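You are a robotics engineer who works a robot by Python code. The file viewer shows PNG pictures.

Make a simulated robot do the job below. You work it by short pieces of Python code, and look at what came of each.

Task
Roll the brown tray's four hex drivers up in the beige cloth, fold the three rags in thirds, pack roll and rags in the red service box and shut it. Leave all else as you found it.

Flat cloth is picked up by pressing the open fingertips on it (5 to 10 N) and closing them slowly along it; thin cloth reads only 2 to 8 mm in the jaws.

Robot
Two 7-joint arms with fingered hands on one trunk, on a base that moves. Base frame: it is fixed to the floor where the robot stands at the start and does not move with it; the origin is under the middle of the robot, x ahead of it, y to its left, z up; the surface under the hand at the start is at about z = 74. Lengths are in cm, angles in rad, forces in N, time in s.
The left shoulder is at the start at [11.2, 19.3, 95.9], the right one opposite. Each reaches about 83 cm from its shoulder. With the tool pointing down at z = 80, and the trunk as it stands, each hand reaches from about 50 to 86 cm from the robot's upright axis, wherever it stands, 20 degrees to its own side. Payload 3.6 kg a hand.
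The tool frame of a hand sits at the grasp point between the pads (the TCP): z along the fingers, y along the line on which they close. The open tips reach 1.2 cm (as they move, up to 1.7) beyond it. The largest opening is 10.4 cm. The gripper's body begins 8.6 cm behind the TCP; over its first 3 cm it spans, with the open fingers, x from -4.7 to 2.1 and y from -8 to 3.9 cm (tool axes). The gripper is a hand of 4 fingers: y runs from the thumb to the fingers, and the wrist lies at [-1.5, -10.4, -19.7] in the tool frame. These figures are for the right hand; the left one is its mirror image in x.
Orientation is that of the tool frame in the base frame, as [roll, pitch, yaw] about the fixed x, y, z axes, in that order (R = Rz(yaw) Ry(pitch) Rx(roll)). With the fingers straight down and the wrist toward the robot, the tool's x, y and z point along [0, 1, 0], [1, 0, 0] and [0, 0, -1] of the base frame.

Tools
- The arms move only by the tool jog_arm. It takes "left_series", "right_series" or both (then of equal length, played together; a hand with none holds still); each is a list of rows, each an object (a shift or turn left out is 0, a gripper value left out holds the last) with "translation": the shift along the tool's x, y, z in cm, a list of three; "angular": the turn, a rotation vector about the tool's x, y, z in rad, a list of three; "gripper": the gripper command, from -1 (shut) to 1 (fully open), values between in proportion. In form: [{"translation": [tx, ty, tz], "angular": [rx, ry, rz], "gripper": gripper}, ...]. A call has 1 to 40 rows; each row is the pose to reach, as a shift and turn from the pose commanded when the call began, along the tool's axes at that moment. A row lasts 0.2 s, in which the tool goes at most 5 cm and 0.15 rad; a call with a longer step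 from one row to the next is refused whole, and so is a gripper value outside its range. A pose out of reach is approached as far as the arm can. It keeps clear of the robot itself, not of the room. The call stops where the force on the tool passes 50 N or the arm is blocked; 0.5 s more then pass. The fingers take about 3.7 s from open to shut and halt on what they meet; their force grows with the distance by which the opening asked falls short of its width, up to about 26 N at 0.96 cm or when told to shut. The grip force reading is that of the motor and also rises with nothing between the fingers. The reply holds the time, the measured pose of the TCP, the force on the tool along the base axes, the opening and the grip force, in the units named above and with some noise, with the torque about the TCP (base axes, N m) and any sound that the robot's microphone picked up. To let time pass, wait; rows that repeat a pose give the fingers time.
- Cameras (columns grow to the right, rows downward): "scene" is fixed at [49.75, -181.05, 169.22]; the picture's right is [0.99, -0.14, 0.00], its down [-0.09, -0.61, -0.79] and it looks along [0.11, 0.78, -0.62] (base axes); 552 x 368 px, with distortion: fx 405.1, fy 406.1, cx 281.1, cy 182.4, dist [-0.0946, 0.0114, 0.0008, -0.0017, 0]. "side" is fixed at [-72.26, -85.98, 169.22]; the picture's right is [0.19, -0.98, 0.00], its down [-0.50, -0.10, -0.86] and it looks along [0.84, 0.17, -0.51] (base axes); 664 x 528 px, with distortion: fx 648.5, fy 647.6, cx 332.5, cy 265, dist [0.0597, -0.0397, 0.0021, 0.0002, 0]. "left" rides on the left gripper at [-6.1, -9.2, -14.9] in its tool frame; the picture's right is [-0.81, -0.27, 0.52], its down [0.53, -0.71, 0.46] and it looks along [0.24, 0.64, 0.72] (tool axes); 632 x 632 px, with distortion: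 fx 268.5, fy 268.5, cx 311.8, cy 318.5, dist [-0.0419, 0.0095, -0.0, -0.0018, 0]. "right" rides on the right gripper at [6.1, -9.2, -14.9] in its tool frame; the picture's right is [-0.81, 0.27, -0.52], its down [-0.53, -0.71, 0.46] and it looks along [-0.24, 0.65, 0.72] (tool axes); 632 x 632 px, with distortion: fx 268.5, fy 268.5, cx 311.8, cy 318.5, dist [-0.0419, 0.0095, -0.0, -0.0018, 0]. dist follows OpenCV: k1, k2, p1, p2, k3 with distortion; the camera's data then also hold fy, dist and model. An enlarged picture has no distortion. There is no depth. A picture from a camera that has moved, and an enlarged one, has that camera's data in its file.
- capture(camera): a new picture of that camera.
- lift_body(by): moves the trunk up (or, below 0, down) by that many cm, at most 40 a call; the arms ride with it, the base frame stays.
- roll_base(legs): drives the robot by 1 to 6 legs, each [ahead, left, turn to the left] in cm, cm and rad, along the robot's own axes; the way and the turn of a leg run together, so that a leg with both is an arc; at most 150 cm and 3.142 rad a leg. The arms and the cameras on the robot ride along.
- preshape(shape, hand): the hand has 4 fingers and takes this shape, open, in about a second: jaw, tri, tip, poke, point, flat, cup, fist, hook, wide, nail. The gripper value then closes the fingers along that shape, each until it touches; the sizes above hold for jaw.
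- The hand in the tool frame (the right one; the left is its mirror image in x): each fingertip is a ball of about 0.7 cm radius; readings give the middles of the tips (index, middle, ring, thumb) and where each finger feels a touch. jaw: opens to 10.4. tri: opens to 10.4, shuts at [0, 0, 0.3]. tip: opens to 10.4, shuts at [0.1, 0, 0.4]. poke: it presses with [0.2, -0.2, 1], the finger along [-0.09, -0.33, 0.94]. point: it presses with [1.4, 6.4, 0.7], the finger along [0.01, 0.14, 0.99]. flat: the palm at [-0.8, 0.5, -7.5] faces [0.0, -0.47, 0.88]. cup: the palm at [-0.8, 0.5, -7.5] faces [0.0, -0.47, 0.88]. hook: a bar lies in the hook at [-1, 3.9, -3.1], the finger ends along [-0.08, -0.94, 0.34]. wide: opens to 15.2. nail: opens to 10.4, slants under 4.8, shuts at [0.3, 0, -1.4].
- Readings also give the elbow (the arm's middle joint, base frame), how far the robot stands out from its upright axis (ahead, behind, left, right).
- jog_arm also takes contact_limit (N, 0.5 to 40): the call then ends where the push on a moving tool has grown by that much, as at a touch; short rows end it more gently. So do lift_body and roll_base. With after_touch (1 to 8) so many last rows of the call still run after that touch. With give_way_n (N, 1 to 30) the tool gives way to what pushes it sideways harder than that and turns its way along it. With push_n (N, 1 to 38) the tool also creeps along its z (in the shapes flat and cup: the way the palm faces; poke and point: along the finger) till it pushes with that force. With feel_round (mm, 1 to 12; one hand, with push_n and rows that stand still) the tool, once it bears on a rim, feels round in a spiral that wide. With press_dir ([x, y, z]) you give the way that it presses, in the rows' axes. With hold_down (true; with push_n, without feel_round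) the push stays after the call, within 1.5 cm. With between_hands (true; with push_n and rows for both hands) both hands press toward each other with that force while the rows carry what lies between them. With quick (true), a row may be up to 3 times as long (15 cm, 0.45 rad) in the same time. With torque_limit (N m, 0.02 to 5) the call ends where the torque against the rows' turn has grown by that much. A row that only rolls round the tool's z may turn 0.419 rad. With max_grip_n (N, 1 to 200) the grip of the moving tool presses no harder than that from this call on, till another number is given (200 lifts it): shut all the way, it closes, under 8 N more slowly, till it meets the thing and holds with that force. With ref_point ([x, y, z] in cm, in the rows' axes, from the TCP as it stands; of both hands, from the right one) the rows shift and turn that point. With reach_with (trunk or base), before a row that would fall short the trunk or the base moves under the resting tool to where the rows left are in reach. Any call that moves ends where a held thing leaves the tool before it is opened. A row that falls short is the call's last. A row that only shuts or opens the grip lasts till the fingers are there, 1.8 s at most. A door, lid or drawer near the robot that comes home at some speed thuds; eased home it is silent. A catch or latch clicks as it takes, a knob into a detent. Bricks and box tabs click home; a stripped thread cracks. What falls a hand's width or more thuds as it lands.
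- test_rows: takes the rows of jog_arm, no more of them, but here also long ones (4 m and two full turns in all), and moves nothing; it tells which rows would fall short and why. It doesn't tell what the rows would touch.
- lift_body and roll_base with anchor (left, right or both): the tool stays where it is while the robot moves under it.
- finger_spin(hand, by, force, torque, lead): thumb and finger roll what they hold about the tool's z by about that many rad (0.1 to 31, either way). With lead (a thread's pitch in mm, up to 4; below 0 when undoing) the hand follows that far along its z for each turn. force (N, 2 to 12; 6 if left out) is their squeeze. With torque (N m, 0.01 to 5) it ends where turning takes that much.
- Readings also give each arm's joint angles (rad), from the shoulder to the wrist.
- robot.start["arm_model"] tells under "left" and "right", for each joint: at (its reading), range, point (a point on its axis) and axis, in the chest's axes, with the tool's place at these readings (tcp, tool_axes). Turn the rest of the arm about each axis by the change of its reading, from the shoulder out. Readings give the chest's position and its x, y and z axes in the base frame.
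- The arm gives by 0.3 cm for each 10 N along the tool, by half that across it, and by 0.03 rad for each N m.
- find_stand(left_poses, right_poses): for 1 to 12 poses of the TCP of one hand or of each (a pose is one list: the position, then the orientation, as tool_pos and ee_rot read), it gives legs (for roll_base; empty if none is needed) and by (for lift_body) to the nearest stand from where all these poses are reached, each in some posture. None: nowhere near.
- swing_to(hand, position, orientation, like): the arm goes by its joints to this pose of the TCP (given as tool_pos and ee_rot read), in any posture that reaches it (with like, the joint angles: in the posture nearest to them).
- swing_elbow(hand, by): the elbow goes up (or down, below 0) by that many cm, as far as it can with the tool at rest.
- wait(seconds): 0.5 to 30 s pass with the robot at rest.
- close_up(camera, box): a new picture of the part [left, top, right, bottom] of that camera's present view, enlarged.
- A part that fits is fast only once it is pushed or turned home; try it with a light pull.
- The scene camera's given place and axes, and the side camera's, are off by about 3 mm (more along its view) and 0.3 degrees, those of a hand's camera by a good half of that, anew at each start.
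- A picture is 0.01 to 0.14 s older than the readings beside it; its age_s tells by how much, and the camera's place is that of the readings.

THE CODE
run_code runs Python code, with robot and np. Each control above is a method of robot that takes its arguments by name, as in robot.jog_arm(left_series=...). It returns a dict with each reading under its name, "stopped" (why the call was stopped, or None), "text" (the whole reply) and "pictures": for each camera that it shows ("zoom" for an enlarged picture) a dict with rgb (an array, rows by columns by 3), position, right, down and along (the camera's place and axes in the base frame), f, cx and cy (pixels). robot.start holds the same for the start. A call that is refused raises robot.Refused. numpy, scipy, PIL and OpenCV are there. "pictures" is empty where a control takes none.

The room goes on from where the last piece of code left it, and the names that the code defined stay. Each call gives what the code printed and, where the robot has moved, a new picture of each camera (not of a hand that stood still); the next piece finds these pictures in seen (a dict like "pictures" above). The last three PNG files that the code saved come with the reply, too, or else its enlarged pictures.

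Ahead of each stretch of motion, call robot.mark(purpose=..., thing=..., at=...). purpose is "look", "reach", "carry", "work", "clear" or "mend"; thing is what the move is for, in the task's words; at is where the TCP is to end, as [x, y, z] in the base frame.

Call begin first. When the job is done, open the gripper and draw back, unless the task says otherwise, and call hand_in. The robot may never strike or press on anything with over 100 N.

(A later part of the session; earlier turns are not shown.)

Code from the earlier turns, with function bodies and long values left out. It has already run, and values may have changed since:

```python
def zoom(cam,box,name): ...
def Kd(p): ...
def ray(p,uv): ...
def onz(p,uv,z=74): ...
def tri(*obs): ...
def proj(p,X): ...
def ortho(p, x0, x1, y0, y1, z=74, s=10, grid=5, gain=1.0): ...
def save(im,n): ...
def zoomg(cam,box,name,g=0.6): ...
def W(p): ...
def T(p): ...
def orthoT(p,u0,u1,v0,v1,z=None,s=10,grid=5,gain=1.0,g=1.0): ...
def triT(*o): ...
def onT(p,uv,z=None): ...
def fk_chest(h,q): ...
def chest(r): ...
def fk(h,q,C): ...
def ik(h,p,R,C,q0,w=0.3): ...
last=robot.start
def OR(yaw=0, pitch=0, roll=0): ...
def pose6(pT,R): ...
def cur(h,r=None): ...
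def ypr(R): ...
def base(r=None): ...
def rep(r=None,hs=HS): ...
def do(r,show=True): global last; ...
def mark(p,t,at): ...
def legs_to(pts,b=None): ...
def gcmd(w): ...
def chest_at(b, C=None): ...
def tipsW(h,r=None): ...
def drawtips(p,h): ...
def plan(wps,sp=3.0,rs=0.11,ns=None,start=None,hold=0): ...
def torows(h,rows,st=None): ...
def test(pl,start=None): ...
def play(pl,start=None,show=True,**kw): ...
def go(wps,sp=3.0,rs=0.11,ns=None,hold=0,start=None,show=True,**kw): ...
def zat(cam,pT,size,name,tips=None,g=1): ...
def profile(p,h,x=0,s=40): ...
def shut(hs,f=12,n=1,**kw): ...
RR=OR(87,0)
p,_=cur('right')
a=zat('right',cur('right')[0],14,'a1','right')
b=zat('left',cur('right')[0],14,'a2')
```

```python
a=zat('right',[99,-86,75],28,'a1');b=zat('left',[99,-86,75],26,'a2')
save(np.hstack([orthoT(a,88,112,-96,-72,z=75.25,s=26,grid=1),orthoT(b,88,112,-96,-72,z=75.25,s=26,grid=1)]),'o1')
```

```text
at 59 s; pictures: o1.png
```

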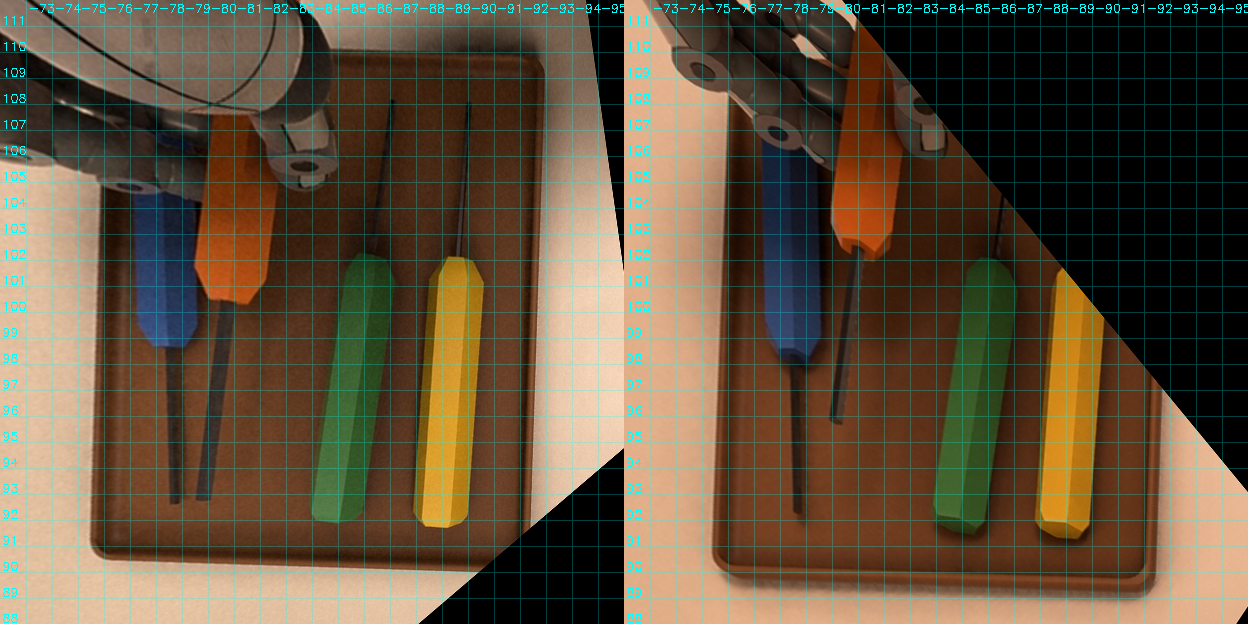

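```python
mark('reach','green hex driver',[96.8,-85.47,75.5])
R=OR(83.2,0)
r=go({'right':[([112,-87,88],None,None),([121,-96,96],OR(86,0),None),([122,-99,99],OR(85,0),None)],'left':[([78,-89,93],OR(84,2),1.2),([94,-86,83],R,2.2),([96.8,-85.47,78],R,2.2)]})
if r['stopped'] is None:
    a=zat('left',[98,-86,76],16,'a1','left')
    save(np.hstack([a['im'],orthoT(a,90,110,-94,-74,z=75.25,s=31.6,grid=1)]),'o1')
print(last['left_fingertips'])
```

```text
t 62.4 stopped: None | base [  87.97 -140.09   83.88] chest z 107.04
  r [121.95 -98.96  99.  ] ypr [85.2  0.   0. ] w 1.78 gf 8.2 F [ 0.08  0.35 -0.6 ] elb [ 138. -127.  102.] q [ 1.53  1.25 -0.31  2.26 -1.81  1.74 -2.4 ]
  l [ 96.82 -85.54  78.01] ypr [83.   0.   0.1] w 2.22 gf 0.0 F [ 0.03 -0.09 -0.1 ] elb [  66. -100.   95.] q [ 1.81  0.33 -1.4   1.78  0.6  -1.56  1.35]
  > ['right_touch: [[0.6, 1.06, 0.25], [-1.1, 0.9, 0.4], [-2.71, 0.81, 0.16], [-0.12, -1.09, 0.28]]', "left joints allow a turn about the tool's z of: [2.618, -2.094]", "right joints allow a turn about the tool's z of: [1.571, -0.524]"]
[[-0.52, 1.85, 0.38], [1.07, 1.8, 0.41], [2.8, 1.95, -0.02], [-0.04, -1.88, 0.25]]
at 62 s; pictures: scene, right, left, side, o1.png
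```

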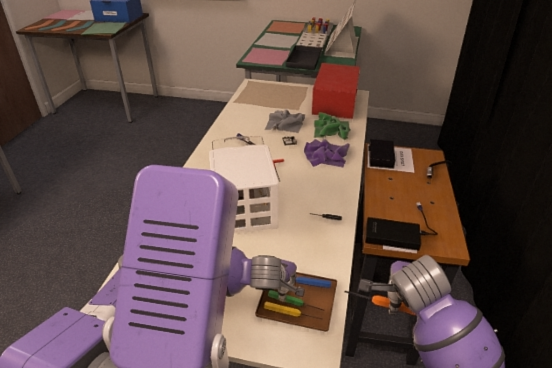

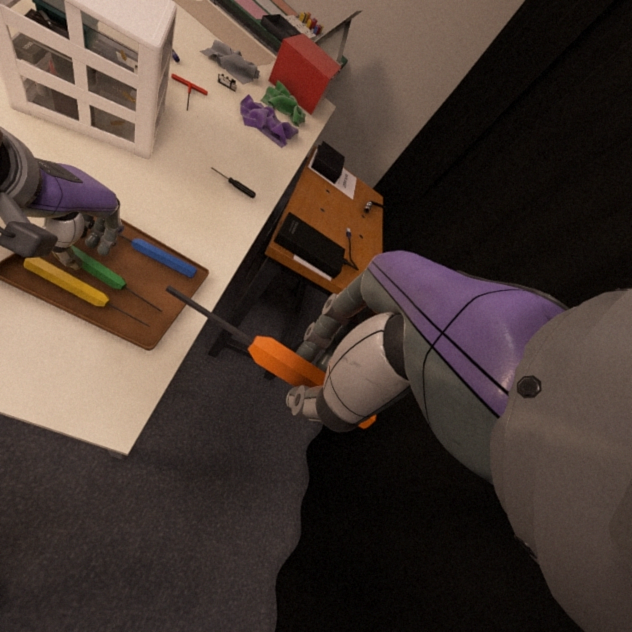

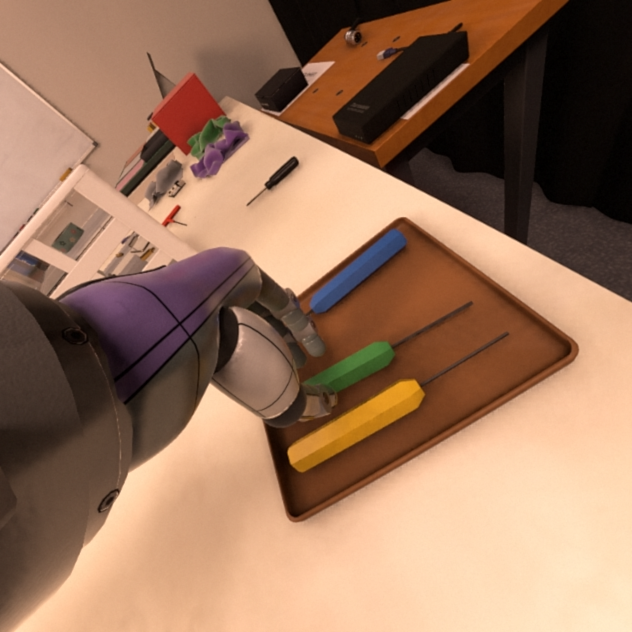

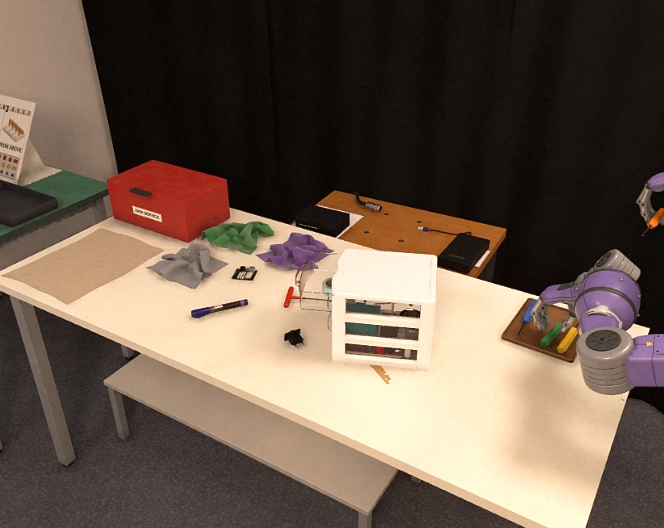

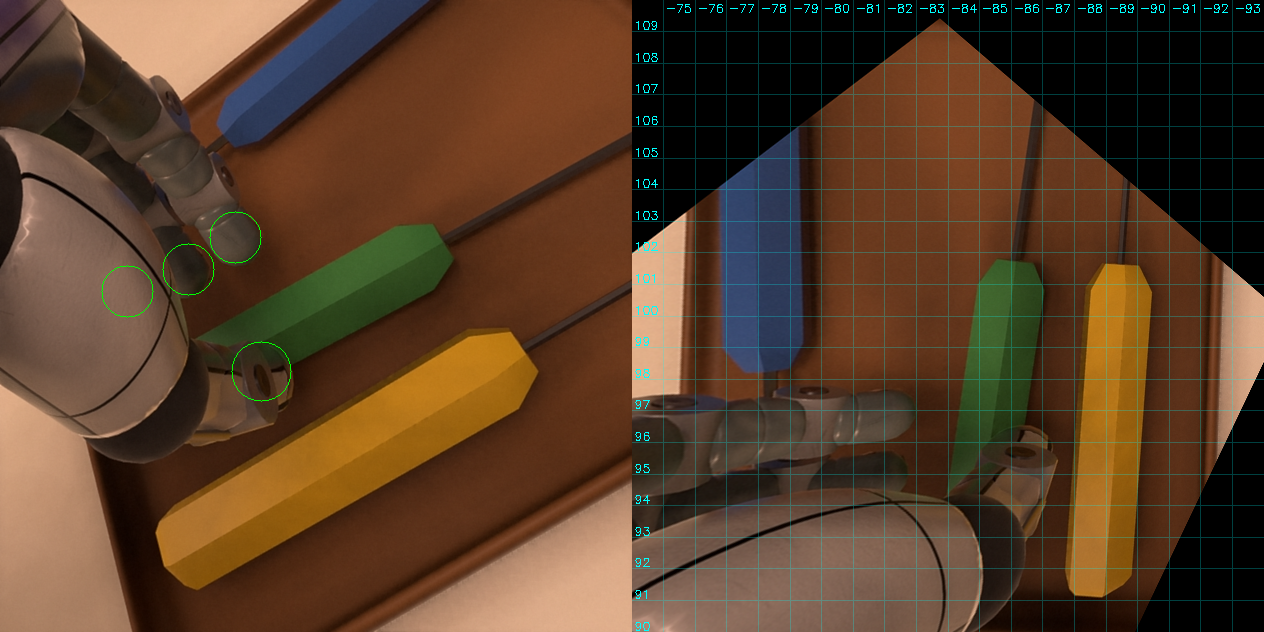

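```python
r=go({'left':[([96.8,-85.52,76.6],R,None),([96.8,-85.52,75.2],R,None)]},ns=[2,4],contact_limit=3)
if cur('left')[0][2]<75.7:
    shut('left',8,2,push_n=2)
    mark('carry','green hex driver',[70,-92,99])
    r=go({'left':[(cur('left')[0]+[0,0,4],None,None)]},ns=[6])
print(last['left_fingertips'])
a=zat('left',cur('left')[0],14,'a1','left');b=zat('right',cur('left')[0],14,'a2')
save(np.hstack([a['im'],b['im']]),'o2')
```

```text
t 64.3 stopped: stopped in row 6 (left hand): the force on the tool changed by as much as was asked; the commanded pose now lies on the row's line, as far along as the tool got | base [  87.97 -140.09   83.88] chest z 107.12
  l [ 96.83 -85.47  75.59] ypr [83.   0.   0.1] w 2.26 gf 0.0 F [0.21 0.29 0.2 ] elb [  66. -101.   94.] q [ 1.77  0.33 -1.43  1.76  0.56 -1.51  1.37]
  > ['left_touch: [[-0.99, 1.88, 1.2], -, -, -]', 'right_touch: [[0.55, 1.05, 0.2], [-1.07, 0.95, 0.3], [-2.64, 0.87, 0.33], [-0.03, -1.1, 0.34]]', "left joints allow a turn about the tool's z of: [2.618, -2.094]", "stopped in row 6 (left hand): the force on the tool changed by as much as was asked; the commanded pose now lies on the row's line, as far along as the tool got"]
t 65.6 stopped: None | base [  87.97 -140.09   83.88] chest z 107.12
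  l [ 96.86 -85.47  75.58] ypr [83.   0.1  0.1] w 1.74 gf 7.7 F [0.47 0.17 2.  ] elb [  66. -101.   94.] q [ 1.77  0.33 -1.43  1.76  0.56 -1.51  1.37]
  > ['left_mean force: [0.12, 0.12, 2.15]', 'left_touch: [[-0.62, 1.17, 0.61], [1.01, 0.88, 0.32], [2.85, 0.79, 0.31], [0.0, -1.13, 0.31]]', 'right_mean force: [0.06, 0.18, -0.52]', 'right_touch: [[0.53, 1.03, 0.26], [-1.11, 0.92, 0.3], [-2.63, 0.76, 0.33], [-0.04, -1.09, 0.39]]', "left joints allow a turn about the tool's z of: [2.618, -2.094]"]
t 67.3 stopped: None | base [  87.97 -140.09   83.88] chest z 107.12
  l [ 96.82 -85.43  79.54] ypr [83.   0.   0.1] w 1.72 gf 8.1 F [ 0.09  0.03 -0.5 ] elb [  66. -100.   96.] q [ 1.82  0.33 -1.37  1.79  0.62 -1.58  1.34]
  > ['left_touch: [[-0.62, 1.0, 0.3], [1.0, 0.92, 0.25], [2.82, 0.74, 0.3], [0.04, -1.14, 0.27]]', 'right_touch: [[0.67, 0.99, 0.23], [-1.12, 0.92, 0.23], [-2.74, 0.92, 0.25], [0.01, -1.08, 0.29]]', "left joints allow a turn about the tool's z of: [2.618, -2.094]"]
[[-0.58, 1.55, 0.42], [1.08, 1.51, 0.37], [2.83, 1.16, -0.07], [0.01, -1.53, 0.36]]
at 67 s; pictures: scene, left, side, o2.png
```

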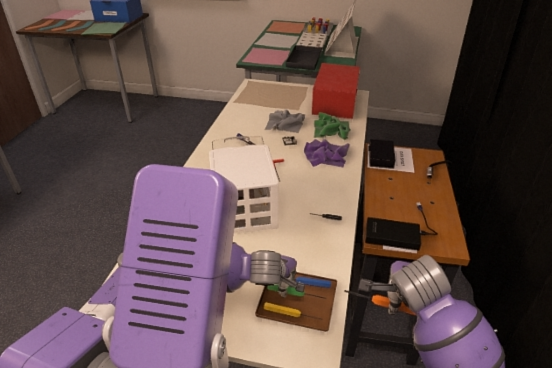

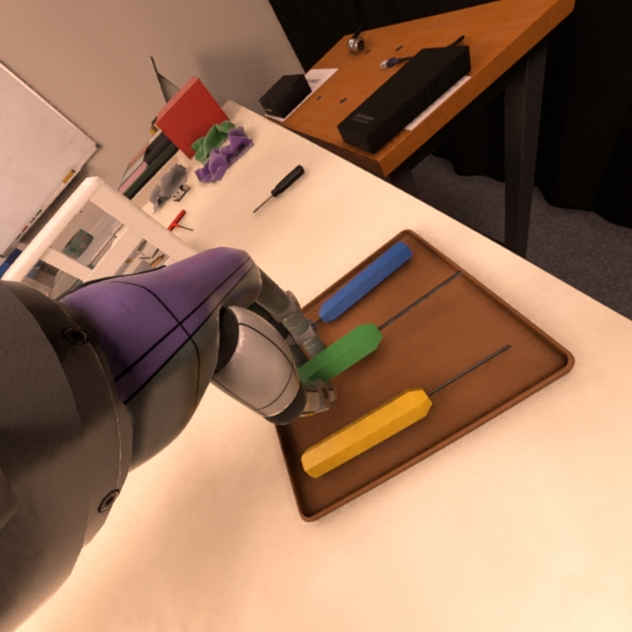

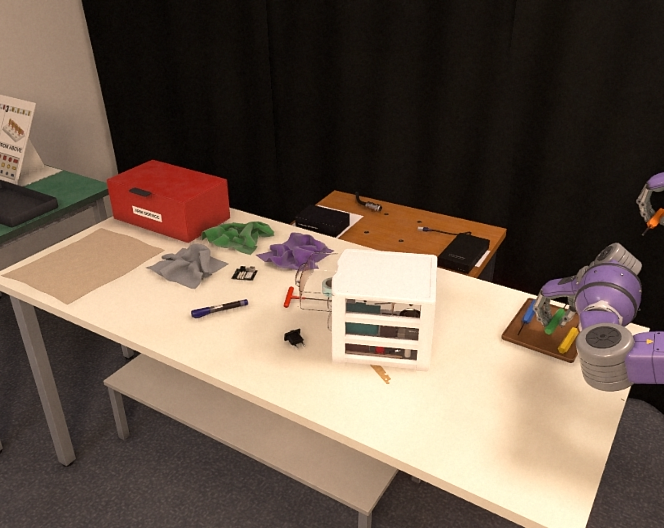

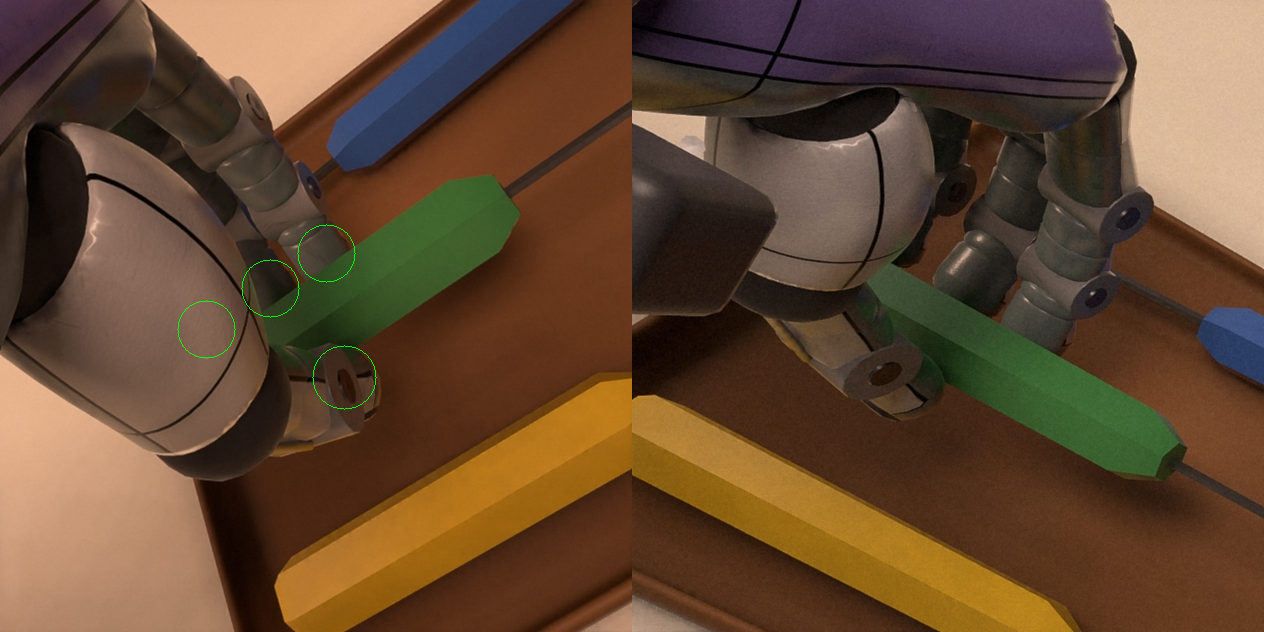

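```python
s=seen['scene']
print('legs',[onT(s,a,0).round(0) for a in[(128,121),(158,96),(19,193)]])
for zz in (72,76): print([onT(s,a,zz).round(0) for a in[(111,37),(149,13),(17,31)]],[onT(s,a,zz).round(0) for a in[(237,64),(271,20)]])
print('blue box',onT(s,(127,21),75),onT(s,(142,13),75))
for b in [(-6,38,0),(0,38,0),(6,38,0)]:
    C=chest_at(b)
    for h,p,R in(('left',[48,48,75.3],OR(0)),('right',[48,29,75.3],OR(0)),('left',[58,41,75.3],OR(0)),('right',[58,36,75.3],OR(0)),('right',[58,38,76],OR(0,30)),('right',[68,38,76],OR(0,-40)),('left',[68,42,76],OR(0,-40)),('right',[78,38,76],OR(0,-40))):
        q,e,er=ik(h,W(p),R,C,np.array(last[h+'_joint angles']));print(b,h,p,q,round(e,2),round(er,3),T(fk(h,q,C)[2][3]).round(0))
```

```text
legs [array([-81., 113.,   0.]), array([-77., 162.,   0.]), array([-107.,    9.,    0.])]
[array([-79., 114.,  72.]), array([-81., 179.,  72.]), array([-171.,  119.,   72.])] [array([31., 80., 72.]), array([ 30., 176.,  72.])]
[array([-71., 103.,  76.]), array([-73., 165.,  76.]), array([-160.,  108.,   76.])] [array([34., 70., 76.]), array([ 33., 163.,  76.])]
blue box [-81.97 144.29  75.  ] [-80.91 167.58  75.  ]
(-6, 38, 0) left [48, 48, 75.3] [ 1.72  0.73 -1.38  2.01  0.59 -1.39  1.29] 0.0 0.0 [26. 76. 95.]
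(-6, 38, 0) right [48, 29, 75.3] [ 1.37  0.56 -0.95  1.99 -2.73  1.57 -2.14] 0.0 0.0 [23.  4. 87.]
(-6, 38, 0) left [58, 41, 75.3] [ 1.8   0.39 -1.37  1.47  0.64 -1.28  1.13] 0.0 0.0 [31. 66. 95.]
(-6, 38, 0) right [58, 36, 75.3] [ 1.58  0.26 -1.03  1.45 -2.72  1.41 -2.22] 0.01 0.0 [29. 13. 90.]
(-6, 38, 0) right [58, 38, 76] [ 2.28  0.16 -2.32  1.68 -2.86  1.22 -0.89] 0.02 0.002 [ 34.  16. 107.]
(-6, 38, 0) right [68, 38, 76] [ 2.02 -0.17 -1.09  0.2  -2.1   1.36 -2.78] 8.05 0.198 [ 33.  26. 102.]
(-6, 38, 0) left [68, 42, 76] [ 2.01 -0.11 -1.06  0.2   1.02 -1.38  0.3 ] 7.34 0.181 [ 33.  51. 102.]
(-6, 38, 0) right [78, 38, 76] [ 2.02 -0.14 -1.04  0.2  -2.17  1.23 -2.79] 14.46 0.347 [ 33.  25. 103.]
(0, 38, 0) left [48, 48, 75.3] [ 1.67  0.8  -1.41  2.23  0.53 -1.5   1.41] 0.0 0.0 [30. 77. 95.]
(0, 38, 0) right [48, 29, 75.3] [ 1.28  0.62 -0.96  2.21 -2.78  1.68 -2.05] 0.01 0.0 [27.  2. 86.]
(0, 38, 0) left [58, 41, 75.3] [ 1.76  0.48 -1.39  1.75  0.59 -1.41  1.27] 0.0 0.0 [36. 69. 95.]
(0, 38, 0) right [58, 36, 75.3] [ 1.5   0.34 -1.04  1.73 -2.76  1.55 -2.12] 0.01 0.0 [33. 10. 88.]
(0, 38, 0) right [58, 38, 76] [ 2.32  0.15 -2.36  1.9  -2.86  1.41 -0.8 ] 0.02 0.002 [ 40.  16. 108.]
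(0, 38, 0) right [68, 38, 76] [ 2.   -0.19 -1.07  0.2  -2.12  1.45 -2.77] 4.32 0.107 [ 39.  27. 102.]
(0, 38, 0) left [68, 42, 76] [ 2.01 -0.12 -1.07  0.2   1.04 -1.46  0.31] 3.57 0.089 [ 39.  51. 102.]
(0, 38, 0) right [78, 38, 76] [ 2.02 -0.16 -1.06  0.2  -2.14  1.31 -2.79] 10.57 0.258 [ 39.  26. 103.]
(6, 38, 0) left [48, 48, 75.3] [ 1.63  0.84 -1.46  2.43  0.45 -1.63  1.52] 0.0 0.0 [35. 78. 94.]
(6, 38, 0) right [48, 29, 75.3] [ 1.19  0.66 -1.    2.41 -2.85  1.79 -1.96] 0.01 0.0 [30.  1. 85.]
(6, 38, 0) left [58, 41, 75.3] [ 1.72  0.54 -1.42  1.99  0.54 -1.54  1.4 ] 0.0 0.0 [40. 71. 94.]
(6, 38, 0) right [58, 36, 75.3] [ 1.42  0.4  -1.07  1.97 -2.8   1.68 -2.02] 0.01 0.0 [37.  9. 87.]
(6, 38, 0) right [58, 38, 76] [ 2.31  0.12 -2.37  2.09 -2.86  1.61 -0.73] 0.02 0.001 [ 46.  17. 108.]
(6, 38, 0) right [68, 38, 76] [ 1.97 -0.22 -0.89  0.22 -2.3   1.55 -2.76] 0.65 0.016 [ 44.  27. 102.]
(6, 38, 0) left [68, 42, 76] [ 1.94 -0.05 -1.07  0.41  1.04 -1.59  0.41] 0.06 0.001 [ 45.  53. 100.]
(6, 38, 0) right [78, 38, 76] [ 2.01 -0.18 -1.06  0.2  -2.13  1.39 -2.78] 6.8 0.168 [ 45.  26. 102.]
at 67 s; pictures: none, as the robot has not moved
```

```python
mark('carry','green and orange hex drivers',[50,55,99])
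r=go({'left':[([90,-88,88],None,None),([77,-91,99],OR(84,0),None)]})
if r['stopped'] is None:
    r=do(robot.roll_base(legs=legs_to([(50,-141,62),(14,-132,35),(0,-95,12),(0,38,0)])))
```

```text
t 70.1 stopped: None | base [  87.97 -140.09   83.88] chest z 107.19
  l [ 76.88 -91.17  98.95] ypr [83.9 -0.  -0.4] w 1.55 gf 7.7 F [ 0.01 -0.32 -0.6 ] elb [  48. -106.  106.] q [ 2.12  0.94 -1.01  2.26  1.24 -1.78  1.18]
  > ['left_touch: [[-0.65, 1.0, 0.29], [1.25, 1.06, 0.41], [2.64, 0.8, 0.34], [0.12, -1.05, 0.28]]', 'right_touch: [[0.54, 1.06, 0.19], [-1.11, 0.87, 0.29], [-2.67, 0.94, 0.3], [0.03, -1.19, 0.31]]', "left joints allow a turn about the tool's z of: [3.84, -2.094]"]
t 91.9 stopped: None | base [ 1.77 36.77 -0.86] chest z 107.18
  l [49.73 52.52 98.89] ypr [-0.6 -0.1 -0.4] w 1.58 gf 8.0 F [ 0.16 -0.15 -0.6 ] elb [ 32.  79. 106.] q [ 2.11  0.94 -1.01  2.26  1.23 -1.78  1.18]
  r [46.23  6.95 98.98] ypr [0.6 0.  0. ] w 1.76 gf 7.8 F [0.12 0.26 0.  ] elb [ 20. -12. 102.] q [ 1.52  1.25 -0.31  2.26 -1.81  1.73 -2.4 ]
  > ['left_touch: [[-0.63, 1.05, 0.28], [1.1, 0.93, 0.4], [2.63, 0.65, 0.37], [-0.03, -1.08, 0.36]]', 'right_touch: [[0.57, 0.99, 0.17], [-1.04, 0.93, 0.21], [-2.73, 0.76, 0.34], [0.01, -1.08, 0.29]]']
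at 92 s; pictures: scene, right, left, side
```

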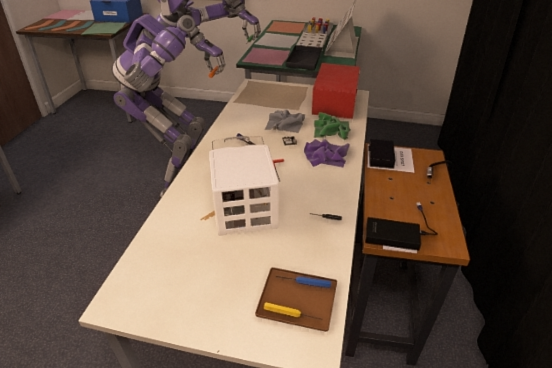

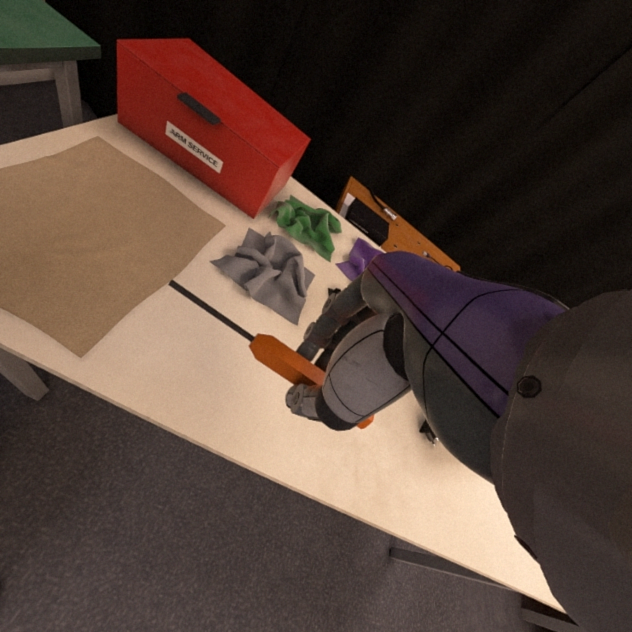

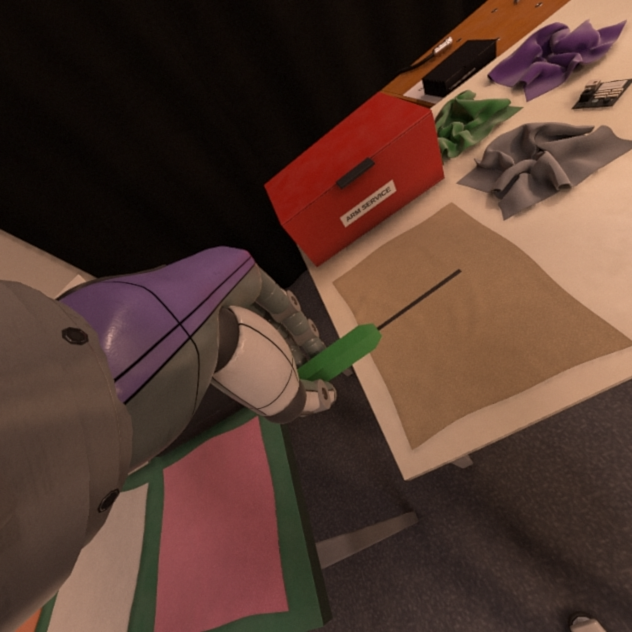

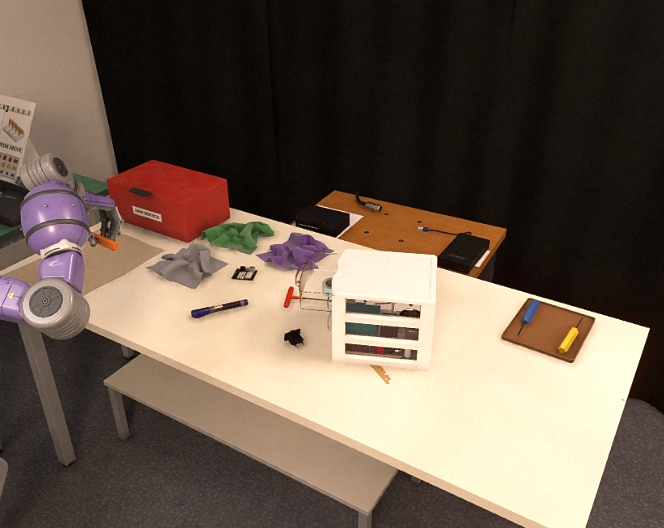

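```python
a=zoom('left',[320,180,632,492],'a1');b=zoom('right',[0,115,260,375],'a2')
save(np.hstack([orthoT(a,42,86,20,58,z=74.1,s=16,grid=2),orthoT(b,42,86,20,58,z=74.1,s=16,grid=2)]),'o1')
```

```text
at 92 s; pictures: a1.png, a2.png, o1.png
```

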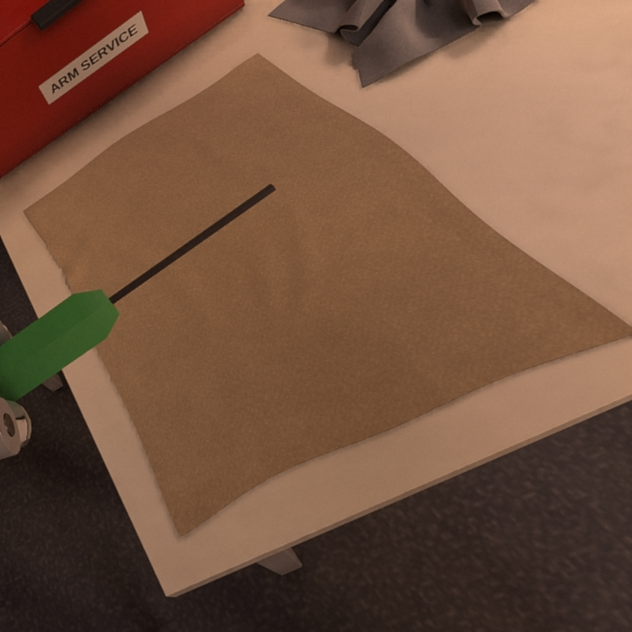

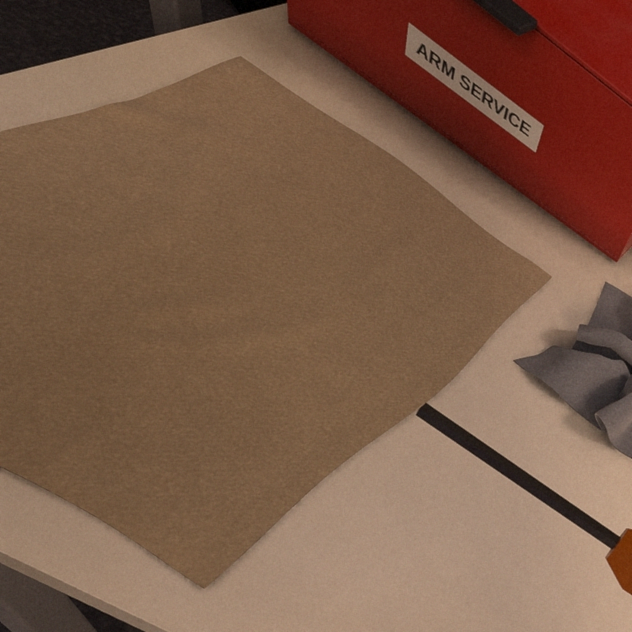

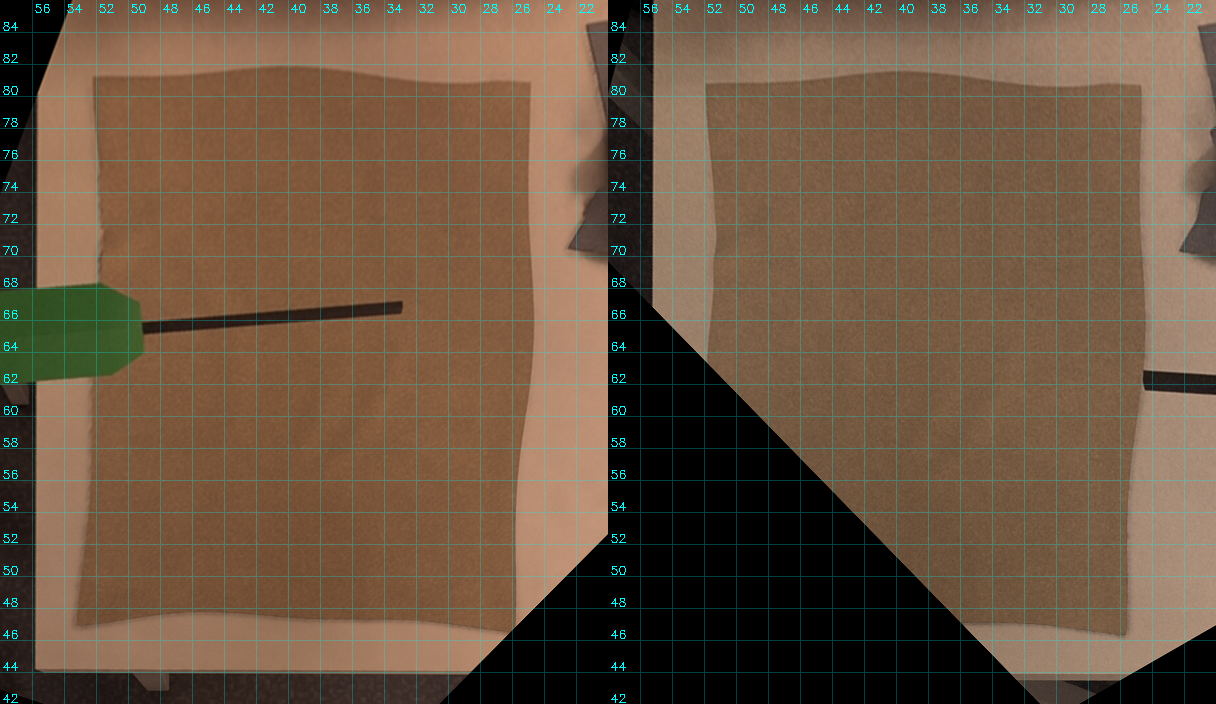

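```python
mark('carry','green hex driver',[60.2,40.2,75.6])
R=OR(-4.5,0)
r=go({'left':[([58.5,42,84],R,None),([60.2,40.2,77.2],R,None)],'right':[([54,12,92],OR(2,0),None),([57,14,88],OR(3.5,0),None)]})
if r['stopped'] is None:
    r=go({'left':[([60.2,40.2,75.0],R,None)]},ns=[6],contact_limit=2)
a=zat('left',cur('left')[0],16,'a1','left');b=zat('right',cur('left')[0],18,'a2')
save(np.hstack([a['im'],b['im']]),'o2')
```

```text
t 94.8 stopped: None | base [ 1.78 36.78 -0.86] chest z 107.22
  l [60.15 40.25 77.16] ypr [-4.5 -0.1 -0. ] w 1.44 gf 7.9 F [ 0.17 -0.47 -0.3 ] elb [38. 69. 96.] q [ 1.78  0.53 -1.36  1.79  0.65 -1.38  1.19]
  r [56.97 14.08 88.02] ypr [ 3.4 -0.1  0. ] w 1.75 gf 8.2 F [-0.03  0.09  0.1 ] elb [28. -6. 95.] q [ 1.51  0.89 -0.65  2.03 -2.25  1.58 -2.44]
  > ['left_touch: [[-0.73, 0.96, 0.41], [1.15, 0.98, 0.36], [2.65, 0.83, 0.16], [0.04, -1.14, 0.29]]', 'right_touch: [[0.55, 1.04, 0.12], [-0.96, 0.9, 0.36], [-2.68, 0.77, 0.33], [0.03, -1.11, 0.34]]', "left joints allow a turn about the tool's z of: [2.443, -2.269]", "right joints allow a turn about the tool's z of: [5.585, -0.524]"]
t 96.8 stopped: stopped in row 6 (left hand): the force on the tool changed by as much as was asked; the commanded pose now lies on the row's line, as far along as the tool got | base [ 1.78 36.77 -0.86] chest z 107.22
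  l [60.26 40.2  75.27] ypr [-4.5 -0.   0. ] w 1.58 gf 7.7 F [ 0.51 -0.24  0.4 ] elb [37. 69. 95.] q [ 1.75  0.52 -1.38  1.76  0.61 -1.35  1.19]
  > ['left_touch: [[-0.68, 1.12, 0.35], [1.07, 1.01, 0.34], [2.67, 0.9, 0.3], [-0.01, -1.07, 0.22]]', 'right_touch: [[0.51, 1.03, 0.21], [-0.98, 0.96, 0.32], [-2.69, 0.8, 0.26], [0.0, -1.06, 0.39]]', "left joints allow a turn about the tool's z of: [2.269, -2.094]", "stopped in row 6 (left hand): the force on the tool changed by as much as was asked; the commanded pose now lies on the row's line, as far along as the tool got"]
at 97 s; pictures: scene, right, left, side, o2.png
```

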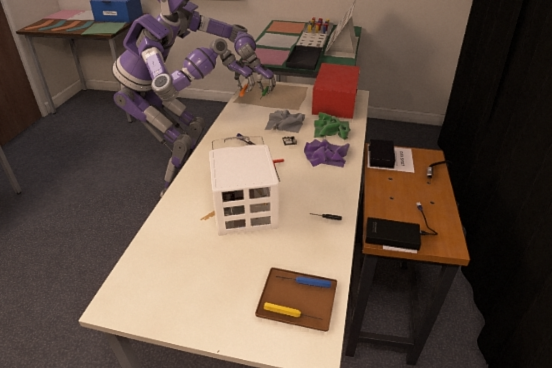

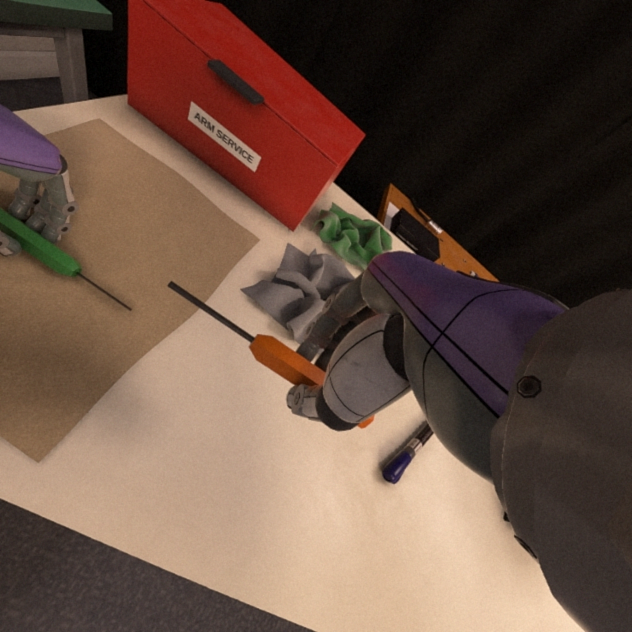

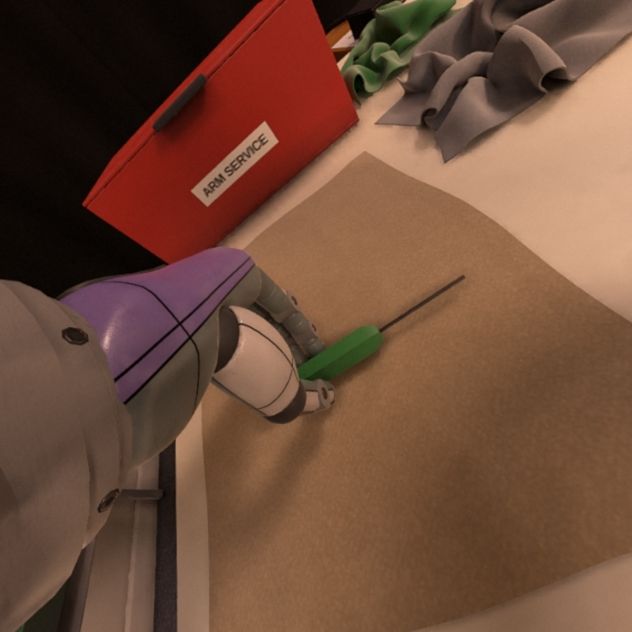

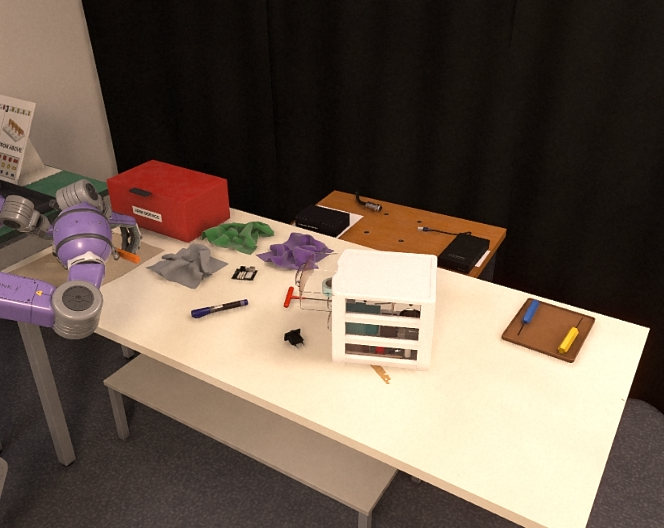

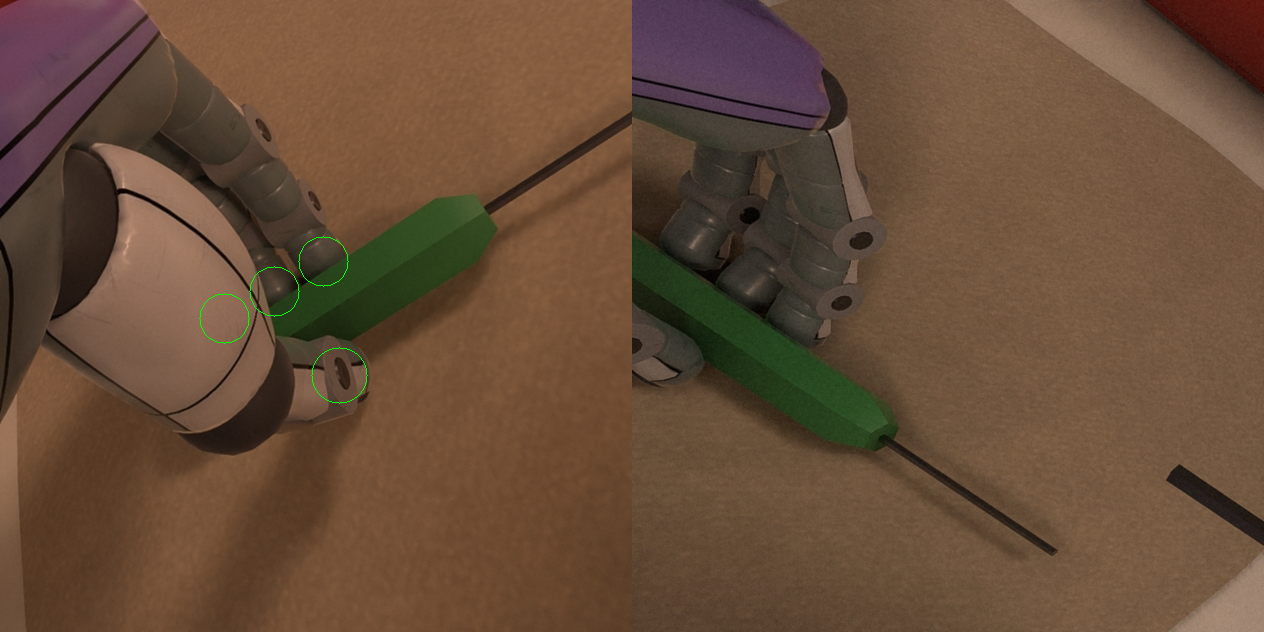

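```python
ZT=74.0
mark('clear','green hex driver',[57,58,90])
p,R=cur('left')
go({'left':[(p+[0,0,.15],R,3.2),(None,None,None),(p+[0,0,4],R,None)]},ns=[2,2,3])
mark('carry','orange hex driver',[63.9,37.95,75.4])
RR=OR(3.5,0)
r=go({'left':[([58,52,86],OR(-2,0),None),([56,60,90],OR(0,0),None)],'right':[([61,24,84],RR,None),([63.9,37.95,79],RR,None)]})
a=zat('right',[62,39,75],24,'a1');b=zat('left',[62,38,75],26,'a2')
save(np.hstack([orthoT(a,52,72,26,50,z=75.0,s=26,grid=1),orthoT(b,52,72,26,50,z=75.0,s=26,grid=1)]),'o1')
```

```text
t 99.0 stopped: None | base [ 1.78 36.77 -0.86] chest z 107.22
  l [60.26 40.18 79.34] ypr [-4.3  0.  -0.1] w 3.23 gf 0.0 F [-0.03  0.09 -0.4 ] elb [38. 69. 96.] q [ 1.81  0.53 -1.32  1.8   0.68 -1.43  1.17]
  > ['right_touch: [[0.6, 1.02, 0.25], [-1.1, 0.89, 0.32], [-2.7, 0.76, 0.28], [-0.11, -1.13, 0.39]]', "left joints allow a turn about the tool's z of: [2.443, -2.269]"]
t 101.8 stopped: None | base [ 1.78 36.77 -0.86] chest z 107.17
  l [56.03 60.   89.97] ypr [-0.4  0.2  0.1] w 3.23 gf 0.0 F [ 0.41  0.05 -0.2 ] elb [ 27.  83. 103.] q [ 1.91  1.13 -1.12  2.09  1.05 -1.41  0.93]
  r [63.92 37.94 78.99] ypr [3.4 0.  0. ] w 1.78 gf 8.1 F [0.18 0.39 0.1 ] elb [38. 12. 93.] q [ 1.7   0.24 -1.13  1.52 -2.62  1.47 -2.16]
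  > ['right_touch: [[0.58, 0.96, 0.18], [-1.05, 0.88, 0.39], [-2.64, 0.78, 0.29], [-0.02, -1.04, 0.32]]', "left joints allow a turn about the tool's z of: [3.491, -2.269]", "right joints allow a turn about the tool's z of: [1.396, -0.698]"]
at 102 s; pictures: scene, right, left, side, o1.png
```

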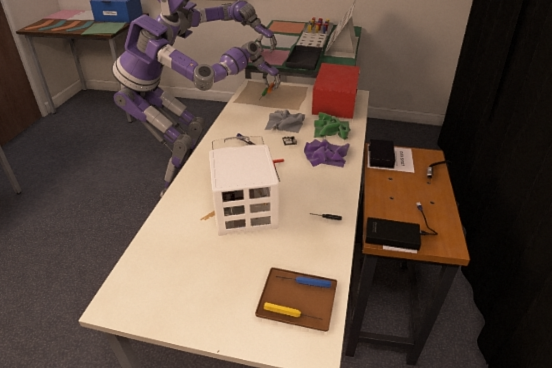

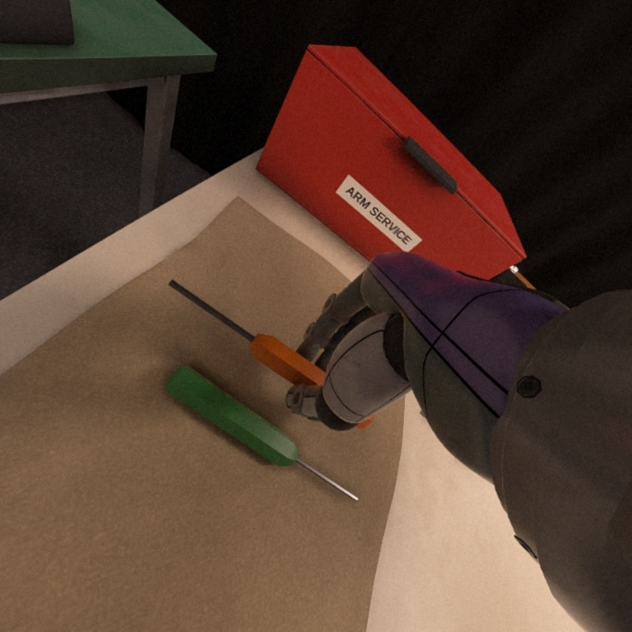

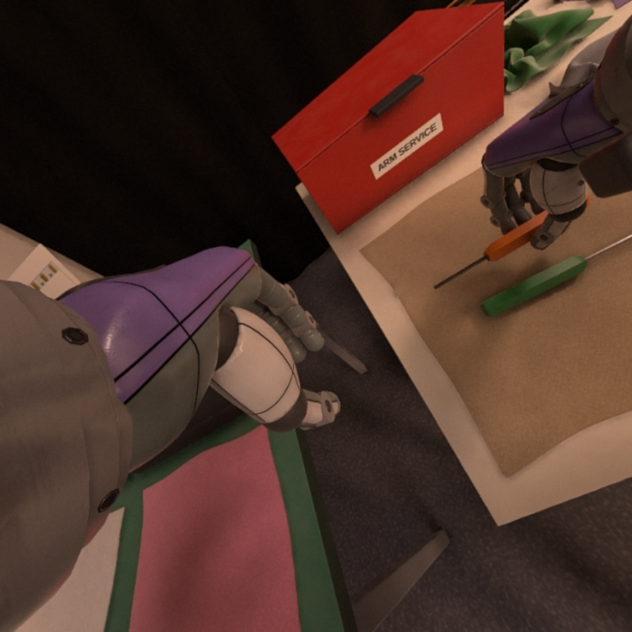

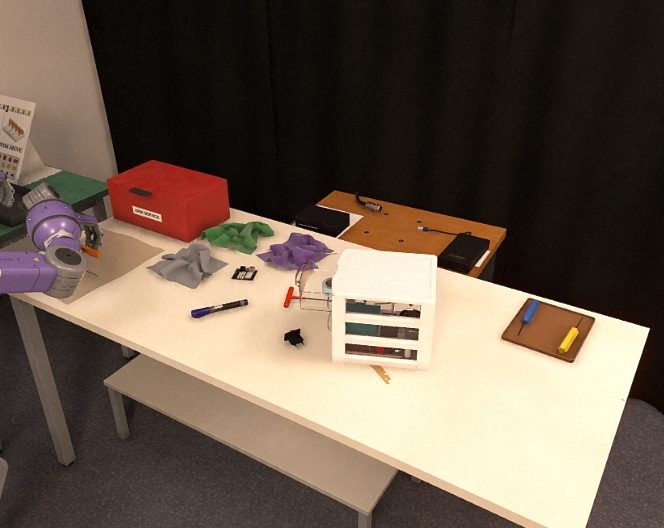

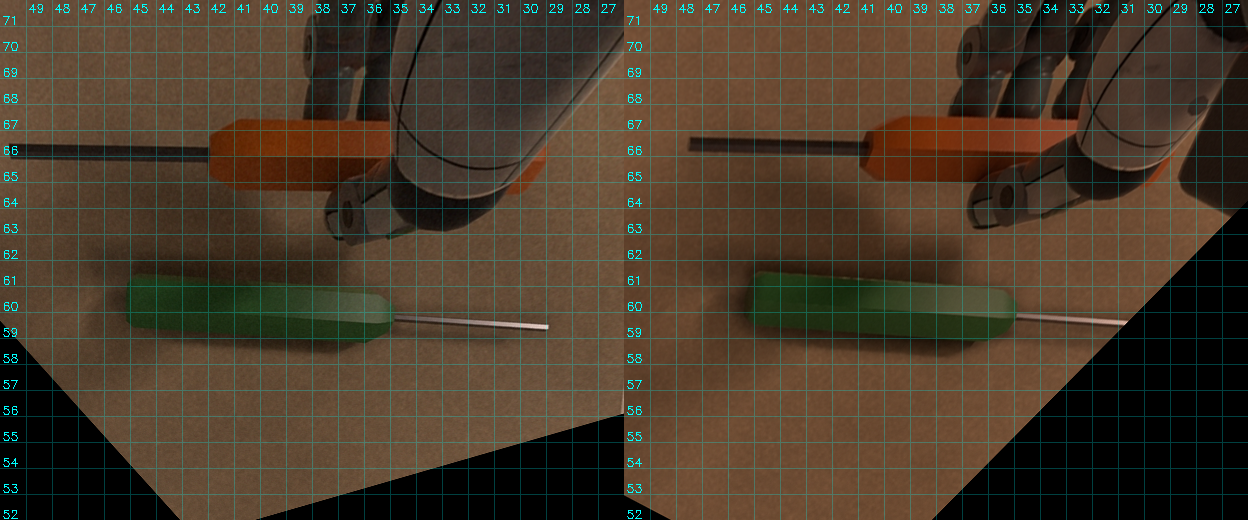

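```python
RR=OR(3,0)
r=go({'right':[([63.65,37.95,76.8],RR,None),([63.65,37.95,75.0],RR,None)]},ns=[3,5],contact_limit=2)
p,_=cur('right')
if p[2]<75.7:
    mark('clear','orange hex driver',[52,14,98])
    go({'right':[(p+[0.1,0,.25],RR,2.3),(None,None,None),(p+[0.1,0,4],RR,None)]},ns=[2,2,3])
a=zat('right',[62,39,75],24,'a1');b=zat('left',[62,38,75],26,'a2')
save(np.hstack([orthoT(a,52,72,26,50,z=75.0,s=26,grid=1),orthoT(b,52,72,26,50,z=75.0,s=26,grid=1)]),'o1')
```

```text
t 104.3 stopped: stopped in row 8 (right hand): the force on the tool changed by as much as was asked; the commanded pose now lies on the row's line, as far along as the tool got | base [ 1.78 36.77 -0.86] chest z 107.17
  r [63.62 37.96 75.29] ypr [ 3.  0. -0.] w 1.73 gf 8.3 F [0.63 0.02 0.6 ] elb [38. 12. 92.] q [ 1.68  0.26 -1.23  1.5  -2.62  1.39 -2.08]
  > ['right_touch: [[0.66, 1.02, 0.32], [-1.05, 0.88, 0.26], [-2.73, 0.78, 0.31], [-0.01, -1.02, 0.41]]', "right joints allow a turn about the tool's z of: [1.396, -0.698]", "stopped in row 8 (right hand): the force on the tool changed by as much as was asked; the commanded pose now lies on the row's line, as far along as the tool got"]
t 106.1 stopped: None | base [ 1.78 36.77 -0.86] chest z 107.17
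  r [63.69 37.92 79.32] ypr [2.9 0.  0.1] w 2.38 gf 0.0 F [0.25 0.2  0.2 ] elb [39. 11. 94.] q [ 1.75  0.27 -1.2   1.54 -2.57  1.46 -2.1 ]
  > ["right joints allow a turn about the tool's z of: [1.396, -0.698]"]
at 106 s; pictures: scene, right, side, o1.png
```

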